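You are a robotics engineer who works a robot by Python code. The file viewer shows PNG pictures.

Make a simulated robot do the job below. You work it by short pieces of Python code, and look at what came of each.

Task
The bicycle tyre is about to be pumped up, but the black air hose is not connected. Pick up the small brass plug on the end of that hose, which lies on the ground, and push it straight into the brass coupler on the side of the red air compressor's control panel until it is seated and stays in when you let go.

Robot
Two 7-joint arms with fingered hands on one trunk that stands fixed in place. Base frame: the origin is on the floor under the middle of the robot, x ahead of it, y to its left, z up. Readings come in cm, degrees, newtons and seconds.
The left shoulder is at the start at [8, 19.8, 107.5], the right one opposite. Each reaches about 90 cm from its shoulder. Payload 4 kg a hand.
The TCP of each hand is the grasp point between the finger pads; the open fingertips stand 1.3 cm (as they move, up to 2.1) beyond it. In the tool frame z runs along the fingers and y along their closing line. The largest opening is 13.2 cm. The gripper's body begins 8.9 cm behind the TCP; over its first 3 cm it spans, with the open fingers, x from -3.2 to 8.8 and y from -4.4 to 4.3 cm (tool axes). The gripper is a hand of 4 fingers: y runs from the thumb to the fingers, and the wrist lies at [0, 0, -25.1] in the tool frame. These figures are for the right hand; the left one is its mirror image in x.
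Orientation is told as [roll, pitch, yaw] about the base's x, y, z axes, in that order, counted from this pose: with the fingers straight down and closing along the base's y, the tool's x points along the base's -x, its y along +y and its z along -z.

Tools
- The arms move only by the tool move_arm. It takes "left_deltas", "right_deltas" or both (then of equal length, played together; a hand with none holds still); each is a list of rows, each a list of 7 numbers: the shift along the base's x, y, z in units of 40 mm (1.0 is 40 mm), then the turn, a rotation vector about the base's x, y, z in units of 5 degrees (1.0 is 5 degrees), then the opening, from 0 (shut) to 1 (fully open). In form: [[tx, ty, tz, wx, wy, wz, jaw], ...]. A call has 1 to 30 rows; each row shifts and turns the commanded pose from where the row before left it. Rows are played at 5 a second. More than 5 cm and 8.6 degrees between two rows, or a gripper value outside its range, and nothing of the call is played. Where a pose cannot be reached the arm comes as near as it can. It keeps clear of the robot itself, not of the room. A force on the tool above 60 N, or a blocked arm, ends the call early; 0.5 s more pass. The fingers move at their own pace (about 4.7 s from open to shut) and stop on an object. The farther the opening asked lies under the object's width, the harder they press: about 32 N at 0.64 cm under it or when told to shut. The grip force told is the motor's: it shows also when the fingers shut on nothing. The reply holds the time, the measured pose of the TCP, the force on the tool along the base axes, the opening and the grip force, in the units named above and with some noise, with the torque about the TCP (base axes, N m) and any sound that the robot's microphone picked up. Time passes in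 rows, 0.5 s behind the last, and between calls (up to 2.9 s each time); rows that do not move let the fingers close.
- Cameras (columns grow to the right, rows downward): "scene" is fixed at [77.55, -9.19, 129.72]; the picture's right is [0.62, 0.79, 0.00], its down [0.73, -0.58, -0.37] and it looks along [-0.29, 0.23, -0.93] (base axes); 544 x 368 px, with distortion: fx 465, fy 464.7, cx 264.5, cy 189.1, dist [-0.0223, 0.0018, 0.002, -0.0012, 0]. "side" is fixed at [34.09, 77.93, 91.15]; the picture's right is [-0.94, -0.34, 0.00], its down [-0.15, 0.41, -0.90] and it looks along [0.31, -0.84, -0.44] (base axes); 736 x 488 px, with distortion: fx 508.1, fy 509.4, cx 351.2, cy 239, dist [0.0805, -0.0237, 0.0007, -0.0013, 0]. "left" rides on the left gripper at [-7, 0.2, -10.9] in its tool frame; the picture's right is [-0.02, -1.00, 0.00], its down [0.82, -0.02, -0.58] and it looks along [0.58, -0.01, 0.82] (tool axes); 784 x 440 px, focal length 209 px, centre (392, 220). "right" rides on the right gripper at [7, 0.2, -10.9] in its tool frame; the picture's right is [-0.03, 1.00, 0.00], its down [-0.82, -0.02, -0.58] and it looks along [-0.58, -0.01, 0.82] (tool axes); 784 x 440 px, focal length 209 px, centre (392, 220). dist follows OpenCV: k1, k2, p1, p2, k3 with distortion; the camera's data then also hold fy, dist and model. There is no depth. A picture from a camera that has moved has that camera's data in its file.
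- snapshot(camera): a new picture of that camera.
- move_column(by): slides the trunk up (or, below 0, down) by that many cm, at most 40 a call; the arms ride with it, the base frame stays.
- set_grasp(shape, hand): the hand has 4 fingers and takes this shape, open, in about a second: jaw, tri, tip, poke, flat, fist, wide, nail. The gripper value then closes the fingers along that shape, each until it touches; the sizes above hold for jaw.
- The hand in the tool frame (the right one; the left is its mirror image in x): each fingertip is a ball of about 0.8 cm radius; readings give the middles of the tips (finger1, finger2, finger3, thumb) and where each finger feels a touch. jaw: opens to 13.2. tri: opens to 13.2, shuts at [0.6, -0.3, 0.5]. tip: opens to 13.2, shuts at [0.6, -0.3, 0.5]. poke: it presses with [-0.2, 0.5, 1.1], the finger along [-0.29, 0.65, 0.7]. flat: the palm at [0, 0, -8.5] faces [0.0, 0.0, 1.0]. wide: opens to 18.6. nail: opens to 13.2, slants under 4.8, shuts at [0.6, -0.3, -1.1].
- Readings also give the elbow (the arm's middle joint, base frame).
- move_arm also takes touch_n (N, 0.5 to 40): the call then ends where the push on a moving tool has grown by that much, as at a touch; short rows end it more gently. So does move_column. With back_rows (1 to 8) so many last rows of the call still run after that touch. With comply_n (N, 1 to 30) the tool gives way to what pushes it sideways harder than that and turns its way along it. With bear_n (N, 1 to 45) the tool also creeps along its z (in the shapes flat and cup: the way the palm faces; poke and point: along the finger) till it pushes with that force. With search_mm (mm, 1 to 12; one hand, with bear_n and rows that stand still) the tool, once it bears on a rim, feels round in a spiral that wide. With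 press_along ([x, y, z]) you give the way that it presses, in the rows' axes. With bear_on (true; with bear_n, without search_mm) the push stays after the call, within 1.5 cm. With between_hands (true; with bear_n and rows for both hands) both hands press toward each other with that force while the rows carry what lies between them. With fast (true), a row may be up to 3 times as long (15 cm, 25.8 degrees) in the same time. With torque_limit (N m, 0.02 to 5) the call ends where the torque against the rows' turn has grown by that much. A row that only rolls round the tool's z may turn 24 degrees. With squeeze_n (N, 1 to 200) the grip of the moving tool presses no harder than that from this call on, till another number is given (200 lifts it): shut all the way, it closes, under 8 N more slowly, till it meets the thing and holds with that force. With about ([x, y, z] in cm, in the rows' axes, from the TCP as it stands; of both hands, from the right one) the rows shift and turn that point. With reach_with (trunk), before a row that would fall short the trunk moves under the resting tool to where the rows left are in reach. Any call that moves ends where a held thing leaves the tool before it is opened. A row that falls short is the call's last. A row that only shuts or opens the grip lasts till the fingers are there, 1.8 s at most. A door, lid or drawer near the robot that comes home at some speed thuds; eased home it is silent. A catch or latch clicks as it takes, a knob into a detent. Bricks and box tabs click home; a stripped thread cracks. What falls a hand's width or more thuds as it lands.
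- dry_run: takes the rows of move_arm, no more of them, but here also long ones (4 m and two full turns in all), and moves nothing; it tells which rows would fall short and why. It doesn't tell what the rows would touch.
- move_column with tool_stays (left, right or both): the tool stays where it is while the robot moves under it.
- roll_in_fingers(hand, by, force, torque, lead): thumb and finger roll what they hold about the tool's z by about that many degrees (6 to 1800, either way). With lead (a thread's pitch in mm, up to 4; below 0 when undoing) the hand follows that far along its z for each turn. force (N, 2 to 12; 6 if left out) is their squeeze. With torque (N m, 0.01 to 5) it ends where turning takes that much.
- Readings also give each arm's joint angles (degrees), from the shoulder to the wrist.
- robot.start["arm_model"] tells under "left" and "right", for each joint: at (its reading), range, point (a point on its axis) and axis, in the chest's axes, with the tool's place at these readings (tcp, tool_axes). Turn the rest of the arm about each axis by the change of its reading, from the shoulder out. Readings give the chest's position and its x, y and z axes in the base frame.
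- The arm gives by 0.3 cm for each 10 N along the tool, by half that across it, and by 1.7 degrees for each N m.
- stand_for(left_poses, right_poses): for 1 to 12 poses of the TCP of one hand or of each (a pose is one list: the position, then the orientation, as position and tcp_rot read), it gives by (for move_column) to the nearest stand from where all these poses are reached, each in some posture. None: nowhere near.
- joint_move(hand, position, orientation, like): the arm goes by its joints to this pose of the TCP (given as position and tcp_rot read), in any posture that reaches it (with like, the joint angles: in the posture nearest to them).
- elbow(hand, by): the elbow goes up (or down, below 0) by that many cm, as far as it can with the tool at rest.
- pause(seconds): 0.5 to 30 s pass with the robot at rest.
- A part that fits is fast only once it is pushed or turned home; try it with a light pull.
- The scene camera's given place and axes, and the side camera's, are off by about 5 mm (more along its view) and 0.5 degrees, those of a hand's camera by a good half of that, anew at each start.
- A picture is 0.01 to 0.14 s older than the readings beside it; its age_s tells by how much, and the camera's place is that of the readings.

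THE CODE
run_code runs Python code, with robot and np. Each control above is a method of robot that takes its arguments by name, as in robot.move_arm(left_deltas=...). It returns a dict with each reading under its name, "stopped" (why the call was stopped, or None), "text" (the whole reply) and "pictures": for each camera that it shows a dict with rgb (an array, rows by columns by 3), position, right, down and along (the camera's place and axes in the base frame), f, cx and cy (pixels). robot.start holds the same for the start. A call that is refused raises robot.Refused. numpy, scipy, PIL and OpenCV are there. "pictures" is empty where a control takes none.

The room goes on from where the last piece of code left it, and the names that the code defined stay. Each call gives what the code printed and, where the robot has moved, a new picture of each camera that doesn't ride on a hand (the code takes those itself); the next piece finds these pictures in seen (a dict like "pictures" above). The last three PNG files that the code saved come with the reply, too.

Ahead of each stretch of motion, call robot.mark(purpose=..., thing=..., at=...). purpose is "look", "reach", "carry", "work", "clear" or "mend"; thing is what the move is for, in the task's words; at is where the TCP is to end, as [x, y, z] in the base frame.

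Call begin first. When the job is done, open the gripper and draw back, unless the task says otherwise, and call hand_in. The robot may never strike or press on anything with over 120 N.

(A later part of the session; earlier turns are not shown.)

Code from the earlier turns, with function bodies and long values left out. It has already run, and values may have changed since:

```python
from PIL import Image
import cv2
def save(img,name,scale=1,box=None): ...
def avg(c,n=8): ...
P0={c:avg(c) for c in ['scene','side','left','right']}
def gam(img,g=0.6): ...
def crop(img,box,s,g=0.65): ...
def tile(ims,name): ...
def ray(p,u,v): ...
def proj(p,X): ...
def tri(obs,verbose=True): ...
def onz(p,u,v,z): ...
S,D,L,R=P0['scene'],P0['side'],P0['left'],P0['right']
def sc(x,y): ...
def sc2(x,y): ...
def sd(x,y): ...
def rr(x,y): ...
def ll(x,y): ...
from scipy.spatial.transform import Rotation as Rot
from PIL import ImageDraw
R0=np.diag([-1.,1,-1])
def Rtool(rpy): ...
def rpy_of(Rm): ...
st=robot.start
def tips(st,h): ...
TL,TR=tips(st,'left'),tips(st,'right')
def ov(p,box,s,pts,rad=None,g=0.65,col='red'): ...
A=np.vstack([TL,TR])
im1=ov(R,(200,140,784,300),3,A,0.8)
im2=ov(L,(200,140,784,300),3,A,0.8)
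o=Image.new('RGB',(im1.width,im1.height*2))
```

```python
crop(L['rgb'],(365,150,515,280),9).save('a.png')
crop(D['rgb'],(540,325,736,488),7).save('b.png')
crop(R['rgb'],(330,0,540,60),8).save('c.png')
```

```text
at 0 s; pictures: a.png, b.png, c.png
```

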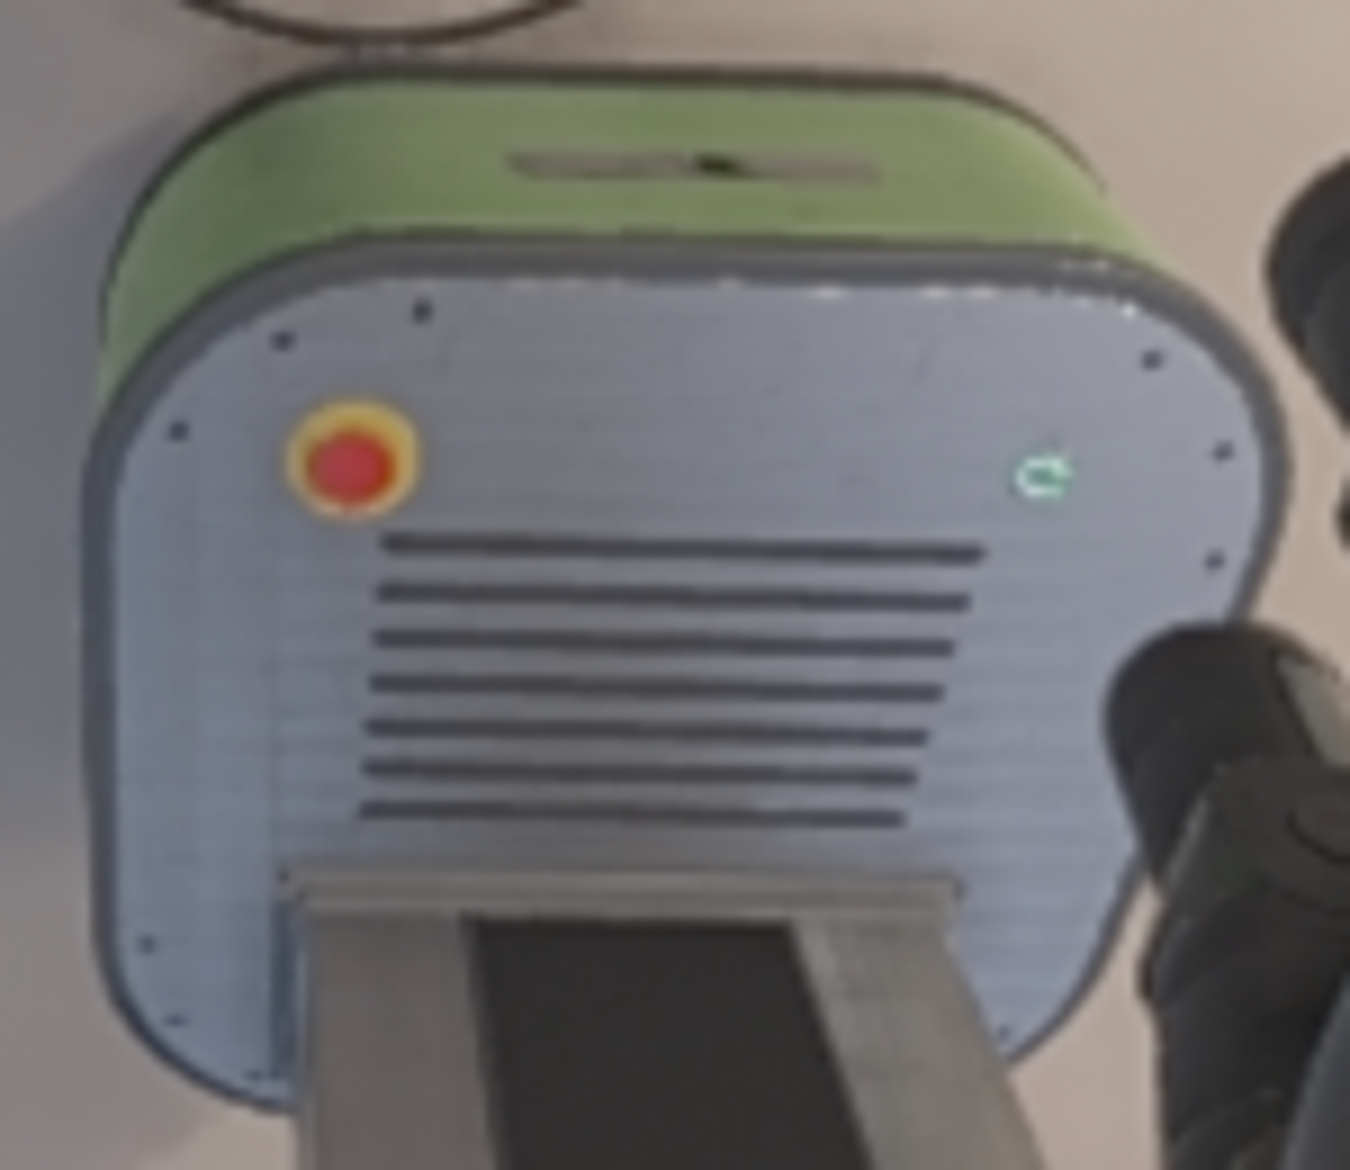

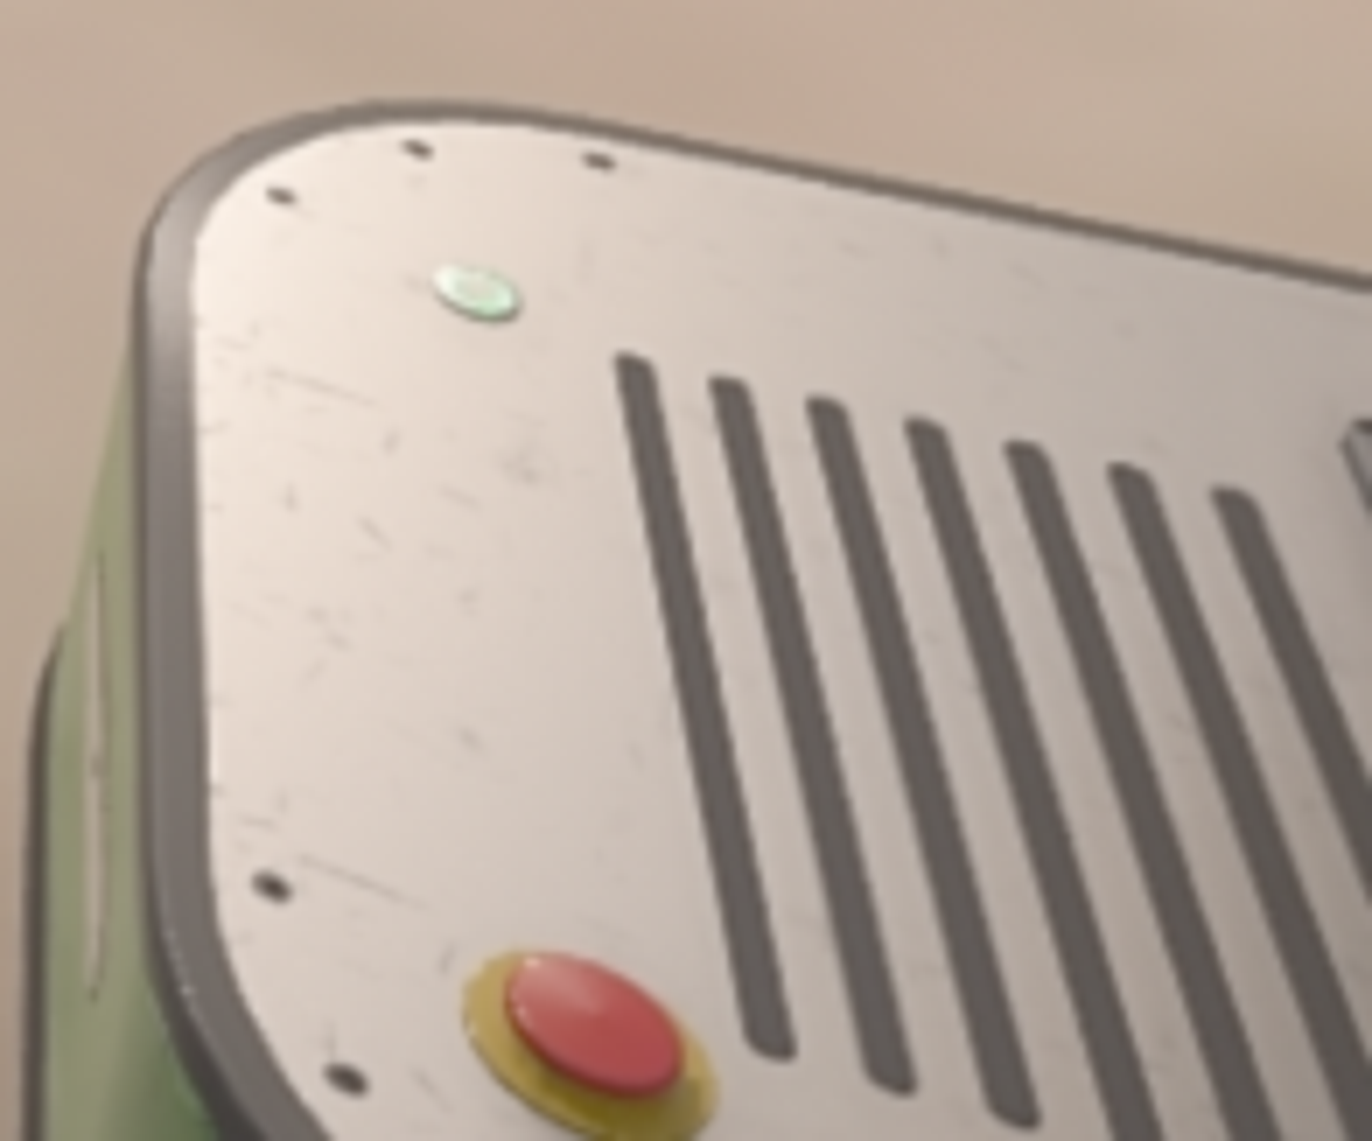

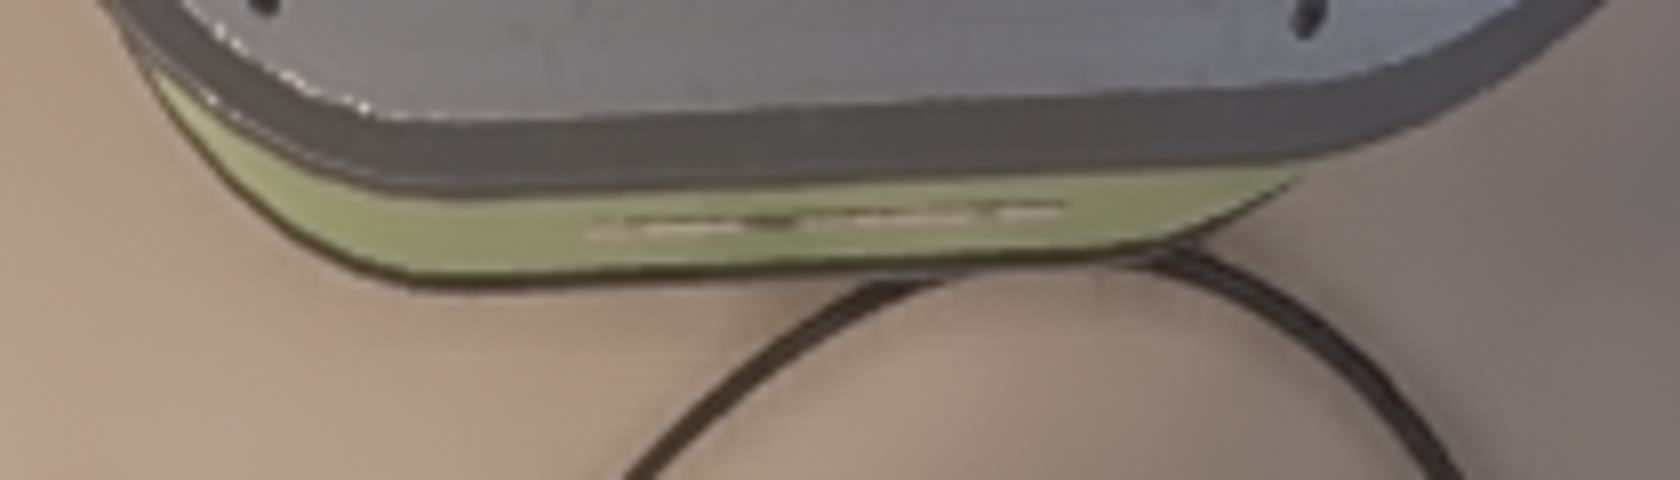

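```python
from scipy.optimize import least_squares
for c in P0: P0[c]['cam']=c
def mk(p,x0,y0,s): return lambda x,y,sg=0.5:(p,x0+x/s-.5,y0+y/s-.5,sg)
sc=mk(S,150,140,5);sc2=mk(S,180,255,10);sd=mk(D,270,270,7);rr=mk(R,360,110,8);ll=mk(L,360,10,10)
sb=mk(S,0,40,5);lb=mk(L,365,150,9);db=mk(D,540,325,7);rb=mk(R,330,0,8);df=mk(D,400,90,9)
l2=mk(L,0,0,2);r2=mk(R,0,0,2);s1=mk(S,0.5,0.5,1);d1=mk(D,.5,.5,1)
OBS={
'coupler':[sc(681,1002),rr(506,1018),sd(210,200,1.0)],
'knob':[sc(593,577),rr(768,678),sd(612,455)],
'g1':[sc(683,735),rr(706,905),sd(362,290)],
'g2':[sc(714,421),rr(1034,662),sd(568,578),l2(826,24,1)],
'brass':[sc2(252,518,1),rr(260,252,1),sd(932,1030),ll(1207,487,1)],
'sleevetop':[sc2(238,500,1),rr(254,265,1),sd(942,922),ll(1245,482,1)],
'c1':[sc(823,296),sd(513,742)],
'c2':[sc(596,338),sd(880,885),rr(1010,340)],
'c3':[sc(773,888),sd(152,195),rr(655,1070)],
'c4':[sc(528,884),rr(462,800)],
'led':[sc(586,813),rr(560,825)],
'sw':[sc(575,364),rr(963,420),sd(862,704)],
'estop':[sb(906,378),lb(350,468),db(595,1018)],
'b_pw':[sb(481,661),lb(1043,477),db(477,291)],
'b_s1':[sb(1018,335),lb(178,431)],
'b_s2':[sb(1002,421),lb(282,341),db(346,1079)],
'b_s3':[sb(940,487),lb(422,311),db(271,887),rb(1308,18)],
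'b_s4':[sb(485,762),lb(1152,359),db(281,195),rb(263,2,1)],
'b_s5':[sb(379,751),lb(1222,452),db(417,149)],
'b_s6':[sb(310,695),lb(1215,560),db(598,161)],
'b_v1l':[sb(850,353),lb(381,543),db(774,1060)],
'b_v1r':[sb(466,597),lb(986,554),db(632,354)],
'b_v7l':[sb(715,187),lb(359,810)],
'b_v7r':[lb(906,819),db(1230,488)],
'foot':[s1(385,109,1.5),l2(482,213,1.5),r2(1266,171,1.5)],
'wall':[r2(607,372,1),sd(778,283,1)],
}
KNOWN=[(TL[0],df(260,672,1)),(TL[1],df(565,706,1)),(TL[2],df(733,397,1)),(TL[3],df(474,380,1)),(TR[0],df(1136,277,1)),(TR[1],df(905,260,1)),
(TL[2],sb(1064,178,1.5)),(TL[3],sb(1140,262,1.5)),(TR[1],sb(666,402,1.5)),(TR[2],sb(192,702,1.5))]
CAMS=['scene','side','left','right']
COR={c:np.zeros(6) for c in CAMS}
def fix(p,cor=None):
    k=(COR if cor is None else cor)[p['cam']]
    M=np.stack([p['right'],p['down'],p['along']],1)
    q=dict(p);q['position']=p['position']+M@k[:3]
    M2=M@Rot.from_rotvec(np.radians(k[3:])).as_matrix()
    q['right'],q['down'],q['along']=M2.T
    return q
def fproj(p,X):
    X=np.array(X,float)-p['position'];z=X@p['along'];x=X@p['right']/z;y=X@p['down']/z
    if 'dist' in p:
        k1,k2,p1,p2,k3=p['dist'];r=x*x+y*y;s=1+k1*r+k2*r*r
        x,y=x*s+2*p1*x*y+p2*(r+2*x*x),y*s+p1*(r+2*y*y)+2*p2*x*y
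    return np.array([p['f']*x+p['cx'],p.get('fy',p['f'])*y+p['cy']])
def bundle(OBS,KNOWN,show=True):
    global COR,PT
    names=list(OBS);X0=[tri([o[:3] for o in OBS[n]],False) for n in names]
    def unpack(x): return {c:x[6*i:6*i+6] for i,c in enumerate(CAMS)},{n:x[24+3*i:27+3*i] for i,n in enumerate(names)}
    def res(x):
        cor,pt=unpack(x);r=[];cache={}
        def F(p):
            if id(p) not in cache: cache[id(p)]=fix(p,cor)
            return cache[id(p)]
        for c in CAMS:
            s=1 if c in('scene','side') else .6
            r+=list(cor[c]/(s*np.array([.4,.4,.8,.4,.4,.4])))
        for n in names:
            for p,u,v,sg in OBS[n]: r+=list((fproj(F(p),pt[n])-[u,v])/sg)
        for X,(p,u,v,sg) in KNOWN: r+=list((fproj(F(p),X)-[u,v])/sg)
        zs=np.array([pt[n][2] for n in names if n.startswith('b_')]);r+=list((zs-zs.mean())/.15)
        for a in('b_v1','b_v7'):
            r+=[(pt[a+'l'][0]-pt[a+'r'][0])/.1,(pt[a+'l'][1]+pt[a+'r'][1])/.1]
        r+=[pt['wall'][2]/.3]
        return np.array(r)
    s=least_squares(res,np.concatenate([np.zeros(24)]+X0),loss='soft_l1',f_scale=2)
    COR,PT=unpack(s.x)
    C=np.sqrt(np.diag(np.linalg.inv(s.jac.T@s.jac)));cs,ps=unpack(C)
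    print('cost',s.cost,len(s.fun))
    for c in CAMS: print(c,COR[c].round(2),cs[c].round(2))
    if show:
      for n in names: print(n,PT[n].round(2),ps[n].round(2),[(fproj(fix(p),PT[n])-[u,v]).round(1).tolist() for p,u,v,sg in OBS[n]])
      print([(fproj(fix(p),X)-[u,v]).round(1).tolist() for X,(p,u,v,sg) in KNOWN])
bundle(OBS,KNOWN)
```

```text
cost 16.526976529273412 212
scene [-0.12 -0.22 -0.18  0.43 -0.02 -0.16] [0.21 0.23 0.31 0.16 0.13 0.14]
side [-0.03  0.31 -0.54 -0.24  0.18 -0.03] [0.16 0.18 0.36 0.15 0.14 0.17]
left [ 0.1   0.2   0.26 -0.21 -0.02  0.02] [0.18 0.2  0.18 0.18 0.14 0.15]
right [ 0.15  0.32  0.07 -0.23 -0.04  0.35] [0.18 0.21 0.18 0.2  0.16 0.16]
coupler [74.42 -1.51 33.29] [0.22 0.16 0.29] [[-0.3, -0.1], [0.1, 0.4], [-0.6, 0.9]]
knob [58.88  6.42 33.87] [0.17 0.14 0.21] [[0.2, -0.2], [-0.3, 0.1], [0.1, 0.0]]
g1 [66.66  4.82 36.22] [0.19 0.14 0.21] [[0.0, -0.0], [-0.0, -0.1], [-0.1, -0.1]]
g2 [57.25 14.23 36.22] [0.16 0.14 0.2 ] [[0.3, -0.0], [-0.1, 0.0], [0.1, -0.0], [0.3, 0.1]]
brass [ 53.15 -10.67  -0.27] [0.26 0.25 0.46] [[0.6, 0.6], [-0.2, -0.3], [0.1, -0.1], [-0.7, -0.1]]
sleevetop [ 53.05 -10.7    4.4 ] [0.25 0.23 0.43] [[-0.3, -0.3], [0.5, 1.2], [0.1, 0.1], [0.7, 0.1]]
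c1 [56.02 21.14 37.28] [0.16 0.16 0.2 ] [[0.1, 0.1], [0.1, -0.0]]
c2 [49.23 14.19 29.23] [0.17 0.14 0.23] [[-0.1, -0.1], [0.3, 0.2], [-0.1, 0.7]]
c3 [73.5   3.66 37.08] [0.21 0.15 0.22] [[-0.2, 0.1], [-0.3, -0.3], [0.3, -0.7]]
c4 [66.65 -3.18 28.95] [0.21 0.15 0.37] [[0.1, -0.0], [-0.1, 0.0]]
led [66.15  0.28 31.64] [0.21 0.15 0.35] [[-0.0, 0.0], [0.1, -0.0]]
sw [50.51 11.88 32.49] [0.16 0.13 0.21] [[-0.3, 0.0], [0.2, 0.1], [-0.1, 0.1]]
estop [14.19 12.84 25.63] [0.2  0.13 0.29] [[-0.0, -0.2], [0.3, 0.4], [-0.2, 0.1]]
b_pw [ 14.18 -12.8   24.82] [0.21 0.13 0.3 ] [[-0.0, 0.1], [0.0, -0.3], [0.1, 0.1]]
b_s1 [15.19 19.17 24.73] [0.24 0.15 0.32] [[0.1, -0.0], [0.2, 0.1]]
b_s2 [18.93 15.51 24.73] [0.19 0.12 0.28] [[0.1, -0.1], [0.2, -0.0], [0.0, -0.0]]
b_s3 [20.19 10.72 24.72] [0.18 0.11 0.27] [[0.1, 0.2], [-0.1, 0.0], [0.0, -0.1], [0.1, -0.1]]
b_s4 [ 19.01 -15.41  24.76] [0.19 0.13 0.29] [[-0.0, 0.2], [-0.0, -0.1], [-0.0, -0.0], [0.4, -0.7]]
b_s5 [ 15.24 -19.17  24.73] [0.21 0.15 0.3 ] [[0.1, 0.1], [-0.0, -0.0], [0.1, -0.1]]
b_s6 [ 10.49 -20.41  24.74] [0.22 0.15 0.3 ] [[0.0, 0.1], [-0.1, 0.1], [0.0, -0.1]]
b_v1l [10.51 11.59 24.68] [0.21 0.09 0.29] [[-0.0, -0.2], [-0.3, 0.0], [-0.2, -0.1]]
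b_v1r [ 10.56 -11.6   24.76] [0.21 0.09 0.29] [[-0.1, 0.0], [-0.0, 0.1], [0.1, 0.1]]
b_v7l [-2.74 11.59 24.74] [0.28 0.12 0.31] [[-0.1, -0.0], [-0.1, -0.1]]
b_v7r [ -2.75 -11.59  24.76] [0.27 0.13 0.31] [[0.0, 0.0], [-0.0, 0.0]]
foot [37.47 72.23 -0.56] [0.41 1.19 1.63] [[-0.4, -0.3], [-0.7, -0.0], [-0.5, -0.0]]
wall [ 7.089e+01 -5.065e+01  3.000e-02] [0.42 0.5  0.29] [[-0.1, -0.2], [-0.2, 0.1]]
[[0.2, 0.5], [-0.4, -0.3], [-0.7, 0.3], [0.8, 0.1], [-0.2, -0.6], [0.5, -0.5], [0.6, 0.2], [-0.0, -0.2], [-0.8, -0.4], [0.3, -0.1]]
at 0 s; pictures: none, as the robot has not moved
```

```python
Sf,Df,Lf,Rf=[fix(p) for p in (S,D,L,R)]
from scipy.interpolate import splprep,splev
def curve(f,pts,n=300):
    a=np.array([f(x,y)[1:3] for x,y in pts]);t,_=splprep(a.T,s=0,k=3);return np.array(splev(np.linspace(0,1,n),t)).T
cS=curve(sc2,[(238,500),(205,480),(185,400),(190,310),(225,230),(280,180),(350,163),(430,183),(510,235),(580,315),(635,420),(680,540),(730,660),(795,770)])
cL=curve(ll,[(1245,482),(1280,478),(1298,500),(1280,560),(1230,620),(1170,638),(1115,605),(1080,520),(1070,420),(1080,280),(1105,160),(1130,70)])
cR=curve(rr,[(254,265),(252,285),(275,262),(310,240),(355,233),(410,252),(455,305),(482,380),(480,460),(450,530),(425,600),(390,648),(320,664),(230,640),(150,560),(100,420),(88,280)])
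cD=curve(sd,[(942,922),(948,870),(970,830),(1010,810),(1042,818),(1030,838),(970,846),(900,841),(840,832)])
H=[]
for i in range(0,300,12):
    o,d=ray(Sf,*cS[i]);best=[]
    for z in np.arange(0,16,.1):
        X=o+d*(z-o[2])/d[2]
        e=[np.min(np.linalg.norm(c-fproj(p,X),axis=1)) for p,c in((Lf,cL),(Rf,cR),(Df,cD))]
        if i>190:e[2]=0
        best.append((np.sum(np.square(e)),z,X,e))
    b=min(best,key=lambda t:t[0]);H.append(b[2]);print(i,b[2].round(1),np.round(b[3],1))
tile([crop(S['rgb'],(266,310,306,360),16,.8),crop(D['rgb'],(385,378,425,428),16,.7)],'a.png')
for th in (15,20,25,30,40,50):
  for yaw in (15,45,70):
    Rm=Rot.from_euler('z',yaw,degrees=True).as_matrix()@Rot.from_euler('y',-th,degrees=True).as_matrix()@R0
    rp=list(rpy_of(Rm))
    a=robot.stand_for(right_poses=[[53,-10.7,3]+rp]);b=robot.stand_for(right_poses=[[74.4,-1.5,35]+rp,[74.4,-1.5,40]+rp])
    print(th,yaw,a['text'][:100].replace('\n',' '),'|',b['text'][:100].replace('\n',' '))
```

```text
0 [ 53.2 -10.7   4.6] [0.1 0.2 0.5]
12 [ 52.6 -11.    7.6] [0.  0.1 0.1]
24 [ 51.8 -10.5   9.5] [0.2 0.1 0.1]
36 [50.9 -9.8 10.6] [0.3 0.3 0.1]
48 [50.1 -9.  11.5] [0.2 0.5 0.1]
60 [49.5 -8.1 12.2] [0.  0.2 0. ]
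72 [49.2 -7.  13.1] [0.  0.3 0.6]
84 [49.2 -5.8 13.9] [0.1 0.4 0.1]
96 [49.4 -4.6 14.3] [0.5 0.3 0.2]
108 [50.1 -3.6 14.8] [0.3 0.3 0.3]
120 [51.2 -2.7 15.2] [0.2 0.3 0.2]
132 [52.3 -2.2 15.5] [0.1 0.2 0.1]
144 [53.5 -1.7 15.6] [0.1 0.1 0.1]
156 [54.7 -1.5 15.6] [0.1 0.3 1.9]
168 [55.9 -1.3 15.2] [0.4 0.5 7.5]
180 [57.  -1.3 14.7] [ 0.8  0.8 12.7]
192 [58.3 -1.5 15.1] [0.1 0.6 0. ]
204 [59.4 -1.8 14.8] [0.3 0.4 0. ]
216 [60.5 -2.  14.1] [0.2 0.5 0. ]
228 [61.3 -2.2 11.6] [2.8 1.9 0. ]
240 [62.1 -2.5  8.9] [5.4 3.4 0. ]
252 [63.  -2.6  6. ] [8.1 4.8 0. ]
264 [63.9 -2.8  3.1] [10.8  6.   0. ]
276 [64.9 -2.9  0.1] [13.7  7.   0. ]
288 [66.2 -3.   0. ] [18.3  6.2  0. ]
15 15 by: -40.0 | by: None
15 45 by: -40.0 | by: None
15 70 by: -40.0 | by: None
20 15 by: -40.0 | by: -40.0
20 45 by: -40.0 | by: None
20 70 by: -40.0 | by: None
25 15 by: -40.0 | by: -40.0
25 45 by: -40.0 | by: -40.0
25 70 by: -40.0 | by: None
30 15 by: -40.0 | by: -40.0
30 45 by: -40.0 | by: -40.0
30 70 by: -40.0 | by: None
40 15 by: -40.0 | by: -40.0
40 45 by: -40.0 | by: -40.0
40 70 by: -40.0 | by: None
50 15 by: None | by: -40.0
50 45 by: -40.0 | by: -40.0
50 70 by: None | by: None
at 0 s; pictures: scene, side, a.png
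```

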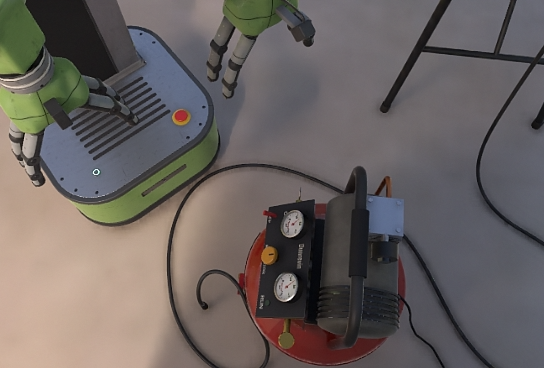

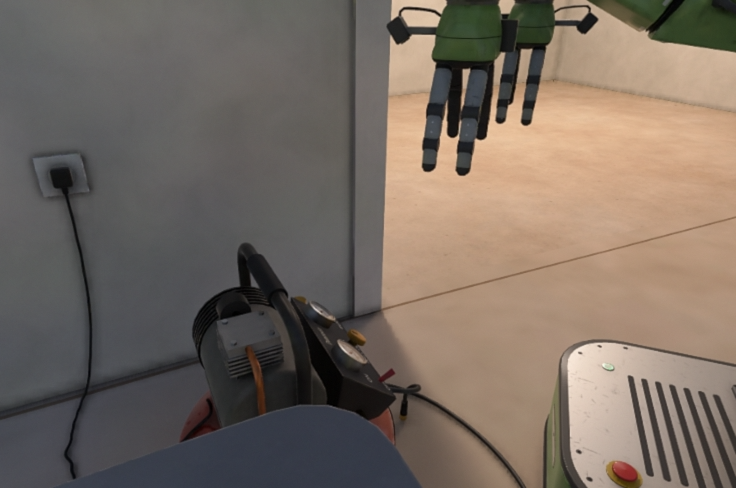

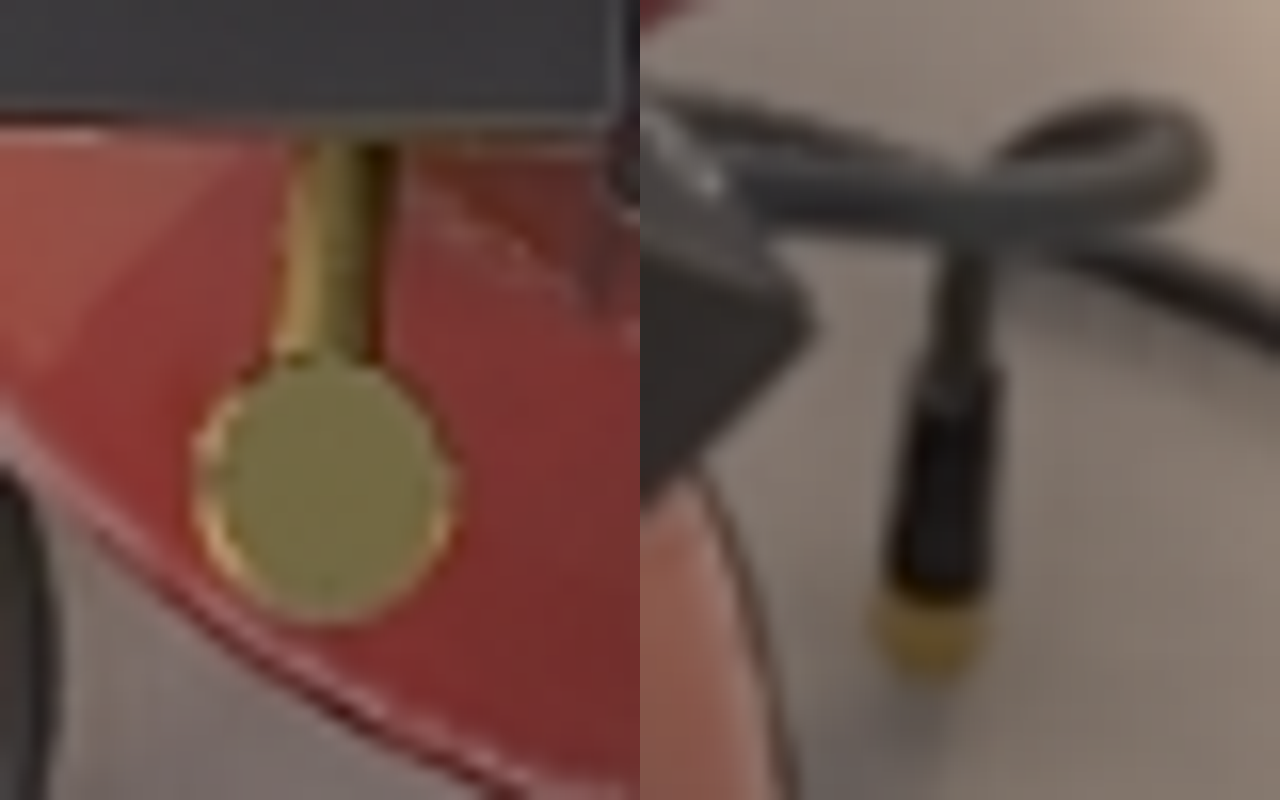

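```python
AM=robot.start['arm_model']['right']
def fk(q,zc):
    Rm=np.eye(3);t=np.zeros(3);pts=[]
    for i in range(7):
        p=np.array(AM['point'][i]);a=np.array(AM['axis'][i]);a=a/np.linalg.norm(a)
        pts.append(Rm@p+t+[0.11,-.03,zc])
        Ri=Rot.from_rotvec(a*np.radians(q[i]-AM['at'][i])).as_matrix()
        t=t+Rm@(p-Ri@p);Rm=Rm@Ri
    return Rm@np.array(AM['tcp'])+t+[0.11,-.03,zc],Rm@np.array(AM['tool_axes']).T,np.array(pts)
lo,hi=np.array(AM['range']).T
def ik(P,Rm,zc,q0):
    q0=np.clip(q0,lo+.01,hi-.01)
    def r(q):
        p,M,_=fk(q,zc);return np.r_[p-P,np.degrees(Rot.from_matrix(M@Rm.T).as_rotvec())*.5,(q-q0)*.003]
    s=least_squares(r,q0,bounds=(lo,hi));return s.x,np.linalg.norm(s.fun[:6])
def ori(th,yaw): return Rot.from_euler('z',yaw,degrees=True).as_matrix()@Rot.from_euler('y',-th,degrees=True).as_matrix()@R0
def simpath(W,zc,q):
    out=[]
    for (Pa,Ra),(Pb,Rb) in zip(W[:-1],W[1:]):
        w=Rot.from_matrix(Rb@Ra.T).as_rotvec();em=0
        for s in np.linspace(0,1,7)[1:]:
            q,e=ik(np.array(Pa)*(1-s)+np.array(Pb)*s,Rot.from_rotvec(w*s).as_matrix()@Ra,zc,q);em=max(em,e)
        print('   ',Pb,q.round(0),round(em,2),'elbow',fk(q,zc)[2][3].round(0))
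for dz in(-40,-46):
  for th,y1,y2 in((35,65,35),(30,70,30)):
    print(dz,th,y1,y2)
    simpath([([37.46,-10.44,73.45+dz],R0),([51,-16,10],ori(th,y1)),([53.1,-10.7,3],ori(th,y1)),([60,-14,38],ori(th,y2)),([74.4,-1.5,41],ori(th,y2)),([74.4,-1.5,35],ori(th,y2))],107.61+dz,np.array(st['right_joint angles']))
```

```text
-40 35 65 35
    [51, -16, 10] [  9.  15. -12.  96. 164. 117. -22.] 6.91 elbow [ 17. -21.  35.]
    [53.1, -10.7, 3] [ -4.  17. -12.  85. 164.  97.  -0.] 10.5 elbow [ 18. -19.  35.]
    [60, -14, 38] [  4.  27.  -5. 116. 150. 138.  11.] 8.12 elbow [ 25. -21.  38.]
    [74.4, -1.5, 41] [-10.  55. -11.  79. 158. 110.  34.] 0.0 elbow [ 35. -15.  48.]
    [74.4, -1.5, 35] [-10.  52. -14.  77. 164.  99.  37.] 0.0 elbow [ 34. -15.  46.]
-40 30 70 30
    [51, -16, 10] [  9.  17. -12.  92. 164. 116. -26.] 4.48 elbow [ 18. -21.  35.]
    [53.1, -10.7, 3] [ -4.  19. -12.  81. 164.  99.  -8.] 8.32 elbow [ 19. -19.  36.]
    [60, -14, 38] [  1.  27.  -0. 112. 138. 145.  11.] 5.94 elbow [ 26. -20.  39.]
    [74.4, -1.5, 41] [-12.  57.  -9.  74. 152. 113.  38.] 0.0 elbow [ 36. -14.  50.]
    [74.4, -1.5, 35] [-12.  54. -12.  72. 157. 103.  42.] 0.0 elbow [ 35. -14.  48.]
-46 35 65 35
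    [51, -16, 10] [ 11.  15. -12. 103. 164. 125. -25.] 4.26 elbow [ 17. -22.  29.]
    [53.1, -10.7, 3] [ -1.  17. -12.  94. 164. 108.  -8.] 7.97 elbow [ 18. -20.  29.]
    [60, -14, 38] [  4.  31.   2. 114. 135. 157.  -1.] 5.69 elbow [ 29. -21.  35.]
    [74.4, -1.5, 41] [-10.  59.  -8.  79. 153. 119.  31.] 0.0 elbow [ 37. -14.  45.]
    [74.4, -1.5, 35] [-10.  54. -11.  79. 158. 110.  34.] 0.0 elbow [ 35. -15.  42.]
-46 30 70 30
    [51, -16, 10] [ 11.  16. -12. 100. 164. 124. -28.] 1.8 elbow [ 17. -22.  29.]
    [53.1, -10.7, 3] [ -1.  19. -12.  89. 164. 109. -14.] 5.68 elbow [ 19. -20.  29.]
    [60, -14, 38] [  1.  23.  21. 101. 122. 164.  -3.] 3.43 elbow [ 29. -20.  37.]
    [74.4, -1.5, 41] [-12.  58.  -0.  69. 147. 122.  34.] 0.0 elbow [ 38. -13.  47.]
    [74.4, -1.5, 35] [-12.  54.  -3.  70. 152. 113.  38.] 0.0 elbow [ 36. -14.  44.]
at 0 s; pictures: none, as the robot has not moved
```

```python
qs=np.array(st['right_joint angles'])
for dz in(-40,-46):
  for th,y1,y2 in((35,65,35),(40,55,30),(30,70,30)):
    print(dz,th,y1,y2)
    best=None
    for j7 in(-120,-40,40,120):
        q,e=ik(np.array([50,-16,11]),ori(th,y1),107.61+dz,np.array([-10,10,30,40,50,-60,j7]))
        if best is None or e<best[1]-1e-3:best=(q,e)
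    q=best[0];print('   pre',q.round(0),round(best[1],2))
    simpath([([50,-16,11],ori(th,y1)),([53.1,-10.7,3.5],ori(th,y1)),([60,-14,38],ori(th,y2)),([74.4,-1.5,41],ori(th,y2)),([74.4,-1.5,35],ori(th,y2))],107.61+dz,q)
    if th==40:
      for s in np.linspace(0,1,9):
        p,M,pts=fk(qs*(1-s)+q*s,107.61+dz);print('       ',p.round(0),M[:,2].round(2),M[:,0].round(2))
```

```text
-40 35 65 35
   pre [  14.  -13.   41.   57.   64.  -95. -146.] 0.0
    [53.1, -10.7, 3.5] [   6.    2.   25.   43.   58.  -75. -155.] 0.0 elbow [ 20. -21.  38.]
    [60, -14, 38] [   4.  -14.   73.   62.   58. -113.  -85.] 0.0 elbow [ 20. -21.  46.]
    [74.4, -1.5, 41] [-10.  31.  47.  34.  43. -96. -84.] 0.0 elbow [ 33. -15.  53.]
    [74.4, -1.5, 35] [-10.  29.  41.  35.  40. -88. -89.] 0.0 elbow [ 33. -15.  51.]
-40 40 55 30
   pre [  16.  -18.   39.   63.   65.  -87. -144.] 0.0
    [53.1, -10.7, 3.5] [   7.   -3.   25.   48.   61.  -66. -153.] 0.0 elbow [ 17. -21.  37.]
    [60, -14, 38] [   3.  -18.   70.   70.   54. -105.  -85.] 0.0 elbow [ 18. -20.  44.]
    [74.4, -1.5, 41] [-11.  24.  49.  41.  39. -91. -81.] 0.0 elbow [ 32. -15.  51.]
    [74.4, -1.5, 35] [-11.  22.  44.  41.  36. -82. -86.] 0.0 elbow [ 31. -15.  49.]
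        [ 37. -10.  34.] [ 0.  0. -1.] [-1.  0. -0.]
        [ 44. -24.  33.] [ 0.21 -0.46 -0.86] [-0.85 -0.53  0.07]
        [ 51. -33.  38.] [ 0.42 -0.74 -0.53] [-0.47 -0.68  0.57]
        [ 57. -36.  44.] [ 0.64 -0.76 -0.15] [-0.03 -0.22  0.98]
        [ 63. -33.  47.] [ 0.84 -0.53  0.11] [0.23 0.53 0.81]
        [ 67. -26.  43.] [ 0.98 -0.17  0.13] [0.15 0.98 0.12]
        [ 66. -19.  35.] [ 0.97  0.2  -0.09] [-0.22  0.78 -0.59]
        [ 61. -15.  22.] [ 0.77  0.46 -0.44] [-0.53  0.08 -0.84]
        [ 50. -16.  11.] [ 0.37  0.53 -0.77] [-0.44 -0.63 -0.64]
-40 30 70 30
   pre [  12.  -11.   42.   55.   60.  -99. -145.] 0.0
    [53.1, -10.7, 3.5] [   4.    5.   26.   41.   54.  -78. -153.] 0.0 elbow [ 21. -21.  38.]
    [60, -14, 38] [   1.  -12.   75.   58.   54. -116.  -77.] 0.0 elbow [ 21. -20.  47.]
    [74.4, -1.5, 41] [-12.  36.  45.  30.  39. -99. -76.] 0.0 elbow [ 34. -14.  55.]
    [74.4, -1.5, 35] [-12.  34.  40.  31.  36. -91. -81.] 0.0 elbow [ 34. -14.  52.]
-46 35 65 35
   pre [  14.  -19.   50.   62.   68. -105. -136.] 0.0
    [53.1, -10.7, 3.5] [   6.   -7.   36.   52.   60.  -86. -144.] 0.0 elbow [ 18. -21.  32.]
    [60, -14, 38] [   4.  -11.   81.   58.   63. -122.  -78.] 0.0 elbow [ 22. -21.  43.]
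    [74.4, -1.5, 41] [ -10.   36.   50.   32.   46. -103.  -79.] 0.0 elbow [ 34. -15.  51.]
    [74.4, -1.5, 35] [-10.  31.  47.  34.  43. -96. -84.] 0.0 elbow [ 33. -15.  47.]
-46 40 55 30
   pre [  16.  -23.   47.   69.   67.  -96. -134.] 0.0
    [53.1, -10.7, 3.5] [   7.  -12.   35.   58.   60.  -77. -142.] 0.0 elbow [ 14. -21.  31.]
    [60, -14, 38] [   3.  -15.   77.   67.   59. -115.  -77.] 0.0 elbow [ 20. -21.  41.]
    [74.4, -1.5, 41] [-11.  29.  53.  39.  42. -98. -76.] 0.0 elbow [ 33. -15.  48.]
    [74.4, -1.5, 35] [-11.  25.  49.  41.  39. -91. -81.] 0.0 elbow [ 32. -15.  45.]
        [ 37. -10.  28.] [ 0.  0. -1.] [-1.  0. -0.]
        [ 45. -24.  28.] [ 0.24 -0.46 -0.86] [-0.85 -0.52  0.04]
        [ 51. -33.  34.] [ 0.47 -0.73 -0.5 ] [-0.51 -0.68  0.53]
        [ 58. -35.  42.] [ 0.68 -0.73 -0.09] [-0.13 -0.24  0.96]
        [ 63. -31.  46.] [ 0.86 -0.47  0.19] [0.09 0.51 0.85]
        [ 66. -24.  44.] [ 0.97 -0.08  0.22] [0.04 0.98 0.19]
        [ 65. -17.  35.] [ 0.95  0.3  -0.02] [-0.26  0.8  -0.55]
        [ 60. -14.  23.] [ 0.75  0.52 -0.4 ] [-0.52  0.1  -0.85]
        [ 50. -16.  11.] [ 0.37  0.53 -0.77] [-0.44 -0.63 -0.64]
-46 30 70 30
   pre [  12.  -17.   52.   59.   65. -109. -136.] 0.0
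    [53.1, -10.7, 3.5] [   4.   -4.   38.   49.   56.  -90. -143.] 0.0 elbow [ 19. -21.  33.]
    [60, -14, 38] [   1.   -9.   84.   52.   59. -125.  -71.] 0.0 elbow [ 23. -20.  44.]
    [74.4, -1.5, 41] [ -12.   41.   48.   27.   42. -106.  -72.] 0.0 elbow [ 35. -14.  52.]
    [74.4, -1.5, 35] [-12.  36.  45.  30.  39. -99. -76.] 0.0 elbow [ 34. -14.  49.]
at 0 s; pictures: none, as the robot has not moved
```

```python
def rows_between(Pa,Ra,Pb,Rb,ja,jb=None,n=None,step=3.0,astep=6.0,ease=True):
    Pa=np.array(Pa,float);Pb=np.array(Pb,float);jb=ja if jb is None else jb
    w=np.degrees(Rot.from_matrix(Rb@Ra.T).as_rotvec());d=Pb-Pa
    if n is None:n=max(2,int(np.ceil(max(np.linalg.norm(d)/step,np.linalg.norm(w)/astep)*(1.3 if ease else 1))))
    t=np.linspace(0,1,n+1);s=(0.4*t+0.6*(3*t*t-2*t**3)) if ease else t
    return [list(d*(s[i+1]-s[i])/4)+list(w*(s[i+1]-s[i])/5)+[ja+(jb-ja)*t[i+1]] for i in range(n)]
p0=np.array(st['right_position'])
for P_,th,yaw in(([50,-16,52],40,50),([50,-18,56],55,0),([50,-18,56],65,10),([50,-18,56],45,0),([50,-18,56],45,25)):
    print(P_,th,yaw,robot.dry_run(right_deltas=rows_between(p0,R0,P_,ori(th,yaw),1))['text'][:700],'\n')
```

```text
[50, -16, 52] 40 50 right hand would fall short: row 9, 10, 11, 12, 13, 14 (row 9: joint 5 at its end (1 is at the shoulder); short by 0.6 cm and 1.0 degrees; another posture of the arm reaches the last pose; with reach_with the robot looks for a place from which the rows are in reach)
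right fingertips at the last pose, as now bent (base frame): [[43.5, -12.0, 50.5], [45.3, -9.9, 52.9], [56.7, -19.4, 52.8], [54.9, -21.5, 50.5]] 

[50, -18, 56] 55 0 every row is in reach
right fingertips at the last pose, as now bent (base frame): [[49.3, -10.5, 54.3], [51.3, -10.5, 57.3], [51.3, -25.3, 57.2], [49.3, -25.3, 54.3]] 

[50, -18, 56] 65 10 right hand would fall short: row 10, 11, 12, 13, 14, 15 (row 10: joint 5 at its end (1 is at the shoulder); short by 0.6 cm and 2.0 degrees; another posture of the arm reaches the last pose; with reach_with the robot looks for a place from which the rows are in reach)
right fingertips at the last pose, as now bent (base frame): [[48.3, -10.7, 54.2], [49.8, -10.4, 57.5], [52.3, -25.0, 57.5], [50.9, -25.3, 54.2]] 

[50, -18, 56] 45 0 every row is in reach
right fingertips at the last pose, as now bent (base frame): [[48.9, -10.5, 54.5], [51.5, -10.5, 57.0], [51.5, -25.3, 57.0], [48.9, -25.3, 54.4]] 

[50, -18, 56] 45 25 right hand would fall short: row 9, 10, 11, 12 (row 9: joint 5 at its end (1 is at the shoulder); short by 1.8 cm and 4.0 degrees; another posture of the arm reaches the last pose; with reach_with the robot looks for a place from which the rows are in reach)
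right fingertips at the last pose, as now bent (base frame): [[45.9, -11.6, 54.4], [48.2, -10.5, 57.0], [54.5, -23.9, 57.0], [52.2, -25.0, 54.4]]
at 0 s; pictures: scene, side
```

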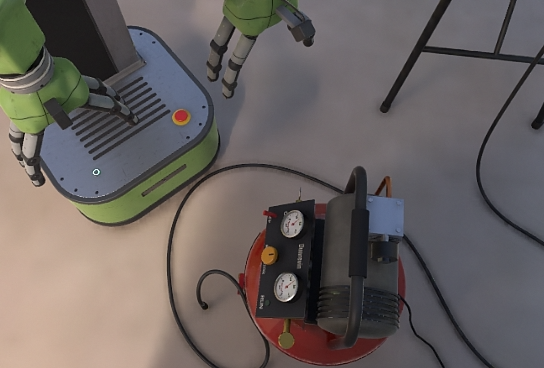

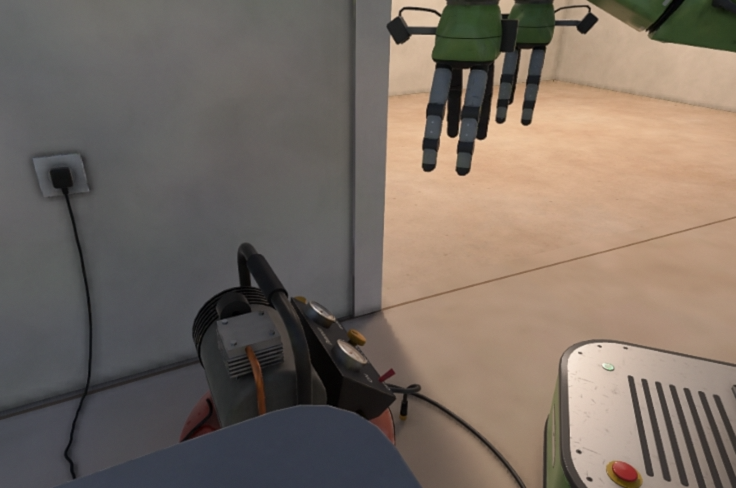

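```python
def show(r,keys=('stopped','time_s','right_position','right_tcp_rot','right_contact_force','right_ft_torque','right_width','right_grasp_force','right_fingertips','right_joint angles','right_elbow','chest position')):
    print('\n'.join(l for l in r['text'].split('\n') if not l.startswith('left_') and not l.startswith('chest axes')))
def shot(c,n=6):
    p=avg(c,n);p['cam']=c;return p
robot.mark(purpose='reach',thing='brass plug on the air hose',at=[53.1,-10.7,3.8])
r=robot.set_grasp(shape='tip',hand='right');show(r)
CP,CR=np.array([50,-18,58.]),ori(55,0)
r=robot.move_arm(right_deltas=rows_between(p0,R0,CP,CR,1,0.42));show(r)
R1=shot('right');r1=r
save(gam(R1['rgb'],.75),'a.png',2)
```

```text
time_s: 0.9
right_position: [37.44, -10.44, 73.41]
right_tcp_rot: [0.1, 0.1, 0.0]
right_contact_force: [0.2, -0.2, 0.0]
right_ft_torque: [0.01, 0.01, -0.01]
right_width: 13.19
right_grasp_force: 0.0
right_shape: tip
right_fingertips: [[1.83, 7.34, 0.49], [-1.77, 7.44, 0.47], [-1.87, -7.38, 0.49], [1.77, -7.37, 0.53]]
right_joint angles: [-17.7, -48.4, 95.1, 71.4, 105.8, 163.9, 33.5]
right_elbow: [9.94, -19.15, 87.4]
trunk travel left (down, up): [-48.4, 35.6]
chest position: [0.11, -0.03, 107.61]
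time_s: 3.9
right_position: [49.95, -17.94, 58.19]
right_tcp_rot: [0.2, -54.9, -0.1]
right_contact_force: [0.3, 1.2, 1.1]
right_ft_torque: [0.02, -0.03, 0.0]
right_width: 4.22
right_grasp_force: 0.3
right_shape: tip
right_fingertips: [[1.77, 2.49, 0.45], [-1.78, 2.5, 0.44], [-1.78, -2.55, 0.39], [1.8, -2.72, 0.44]]
right_joint angles: [-4.9, -32.5, 19.8, 103.3, 162.5, 41.8, 87.4]
right_elbow: [-1.29, -20.35, 75.72]
right joints allow a turn about the tool's z of: [80.0, -260.0]
trunk travel left (down, up): [-48.4, 35.6]
chest position: [0.11, -0.04, 107.17]
at 4 s; pictures: scene, side, a.png
```

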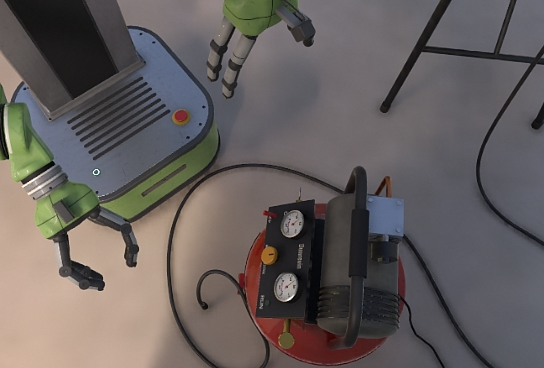

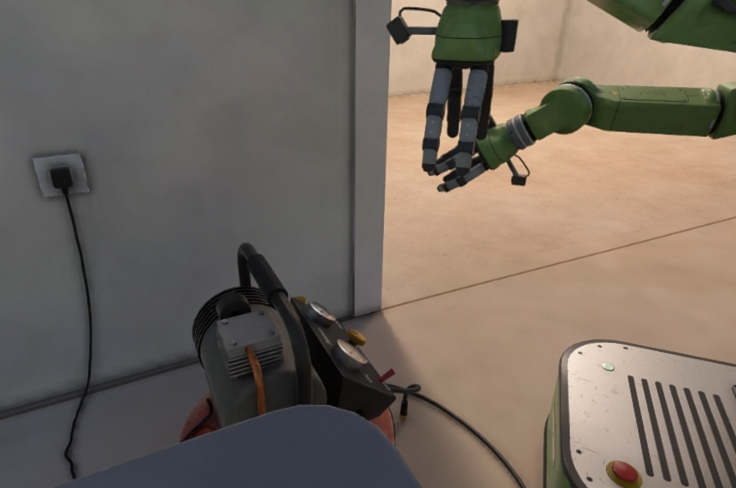

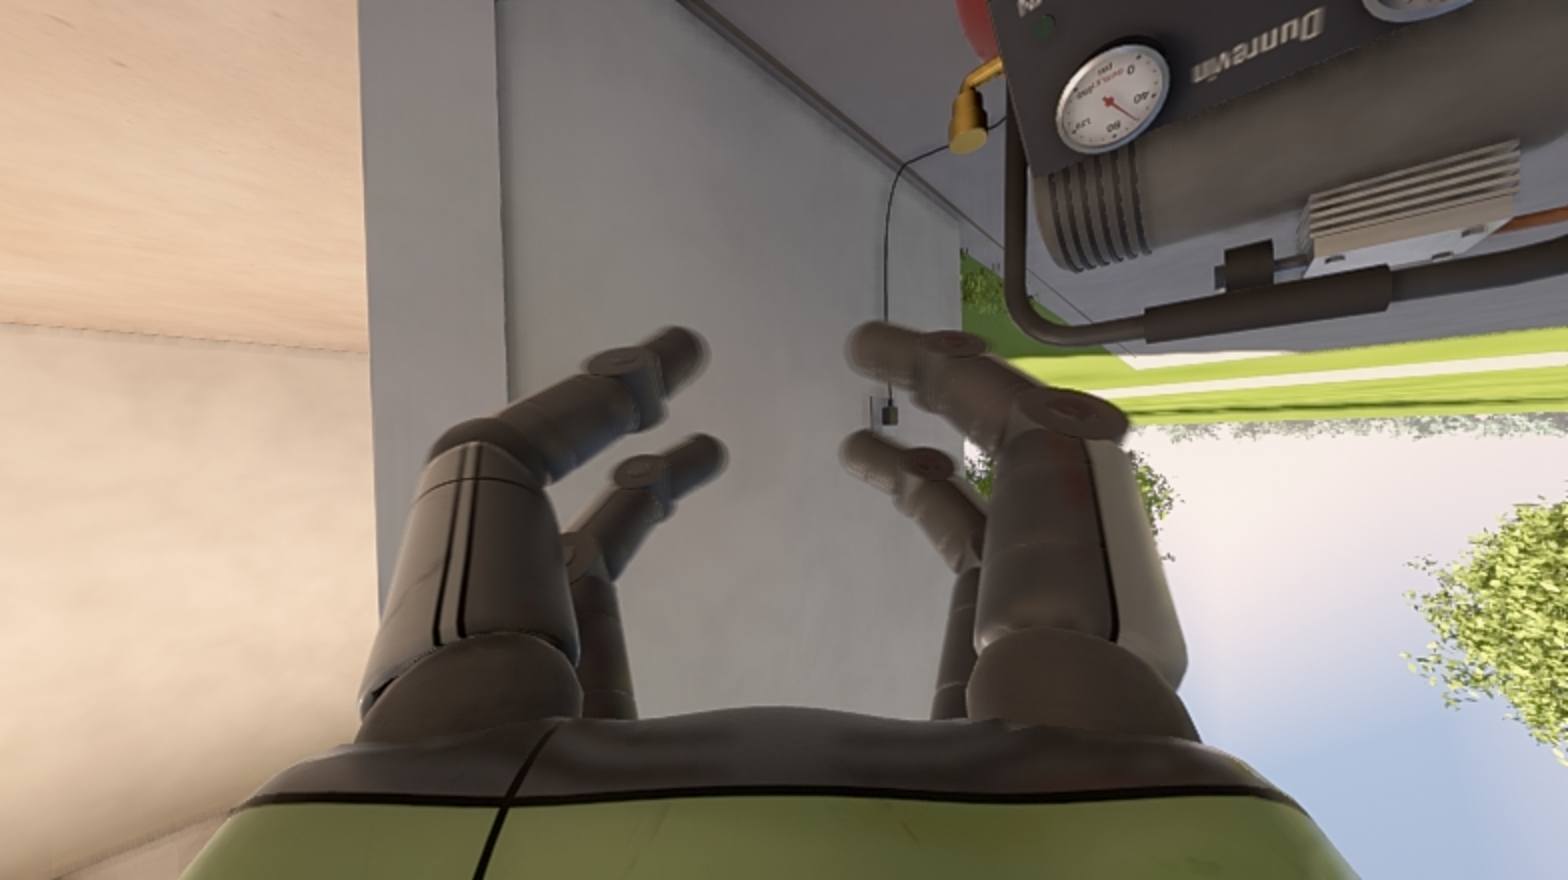

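```python
r=robot.snapshot(camera='right');show(r)
R1=shot('right',10)
crop(R1['rgb'],(460,0,600,100),11,.75).save('a.png')
D1=shot('side');S1=shot('scene')
tile([crop(D1['rgb'],(410,70,610,210),5),crop(S1['rgb'],(20,170,160,310),5)],'b.png')
q1=np.array(r1['right_joint angles'])
for P_,th,yaw in(([50,-15,52],40,50),([49,-15.5,53],45,50)):
    q,e=ik(np.array(P_),ori(th,yaw),107.2,np.array([10,-25,25,80,60,-70,-140.]));print(q.round(0),e)
    for s in np.linspace(0,1,9):
        p,M,pts=fk(q1*(1-s)+q*s,107.2);print('       ',p.round(0),M[:,2].round(2),M[:,0].round(2))
    q,e=ik(np.array(P_),ori(th,yaw),107.2,np.array([10,-25,25,80,-140,70,-40.]));print(q.round(0),e)
```

```text
taken
[  13.  -18.   30.   76.   62.  -86. -135.] 0.0007659764595277665
        [ 50. -18.  58.] [ 0.82  0.   -0.57] [-0.57 -0.   -0.82]
        [ 54. -22.  64.] [ 0.93 -0.11 -0.34] [-0.31 -0.72 -0.62]
        [ 57. -22.  69.] [ 0.99 -0.09 -0.11] [-0.08 -0.99  0.11]
        [ 59. -20.  73.] [1.   0.04 0.05] [-0.02 -0.58  0.81]
        [ 59. -16.  74.] [0.97 0.24 0.09] [-0.14  0.2   0.97]
        [ 59. -12.  71.] [ 0.9   0.44 -0.01] [-0.38  0.79  0.48]
        [ 57. -10.  66.] [ 0.79  0.58 -0.22] [-0.62  0.75 -0.25]
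        [ 54. -11.  59.] [ 0.63  0.6  -0.5 ] [-0.69  0.14 -0.71]
        [ 50. -15.  52.] [ 0.41  0.49 -0.77] [-0.49 -0.59 -0.64]
[  14.  -28.   54.   56. -164.   80.   -7.] 0.007018763658537779
[  17.  -20.   29.   78.   68.  -86. -140.] 0.0008804332900746508
        [ 50. -18.  58.] [ 0.82  0.   -0.57] [-0.57 -0.   -0.82]
        [ 54. -22.  64.] [ 0.93 -0.11 -0.34] [-0.32 -0.72 -0.62]
        [ 57. -23.  69.] [ 0.99 -0.1  -0.11] [-0.09 -0.99  0.1 ]
        [ 58. -21.  73.] [1.   0.02 0.05] [-0.03 -0.59  0.81]
        [ 59. -17.  74.] [0.97 0.21 0.1 ] [-0.14  0.2   0.97]
        [ 58. -14.  72.] [0.91 0.41 0.02] [-0.36  0.79  0.49]
        [ 56. -12.  67.] [ 0.81  0.55 -0.17] [-0.58  0.77 -0.26]
        [ 54. -12.  60.] [ 0.66  0.61 -0.44] [-0.65  0.18 -0.74]
        [ 49. -15.  53.] [ 0.45  0.54 -0.71] [-0.45 -0.54 -0.71]
[  18.  -21.   32.   76. -162.   86.  -11.] 0.0013575193211825226
at 4 s; pictures: a.png, b.png
```

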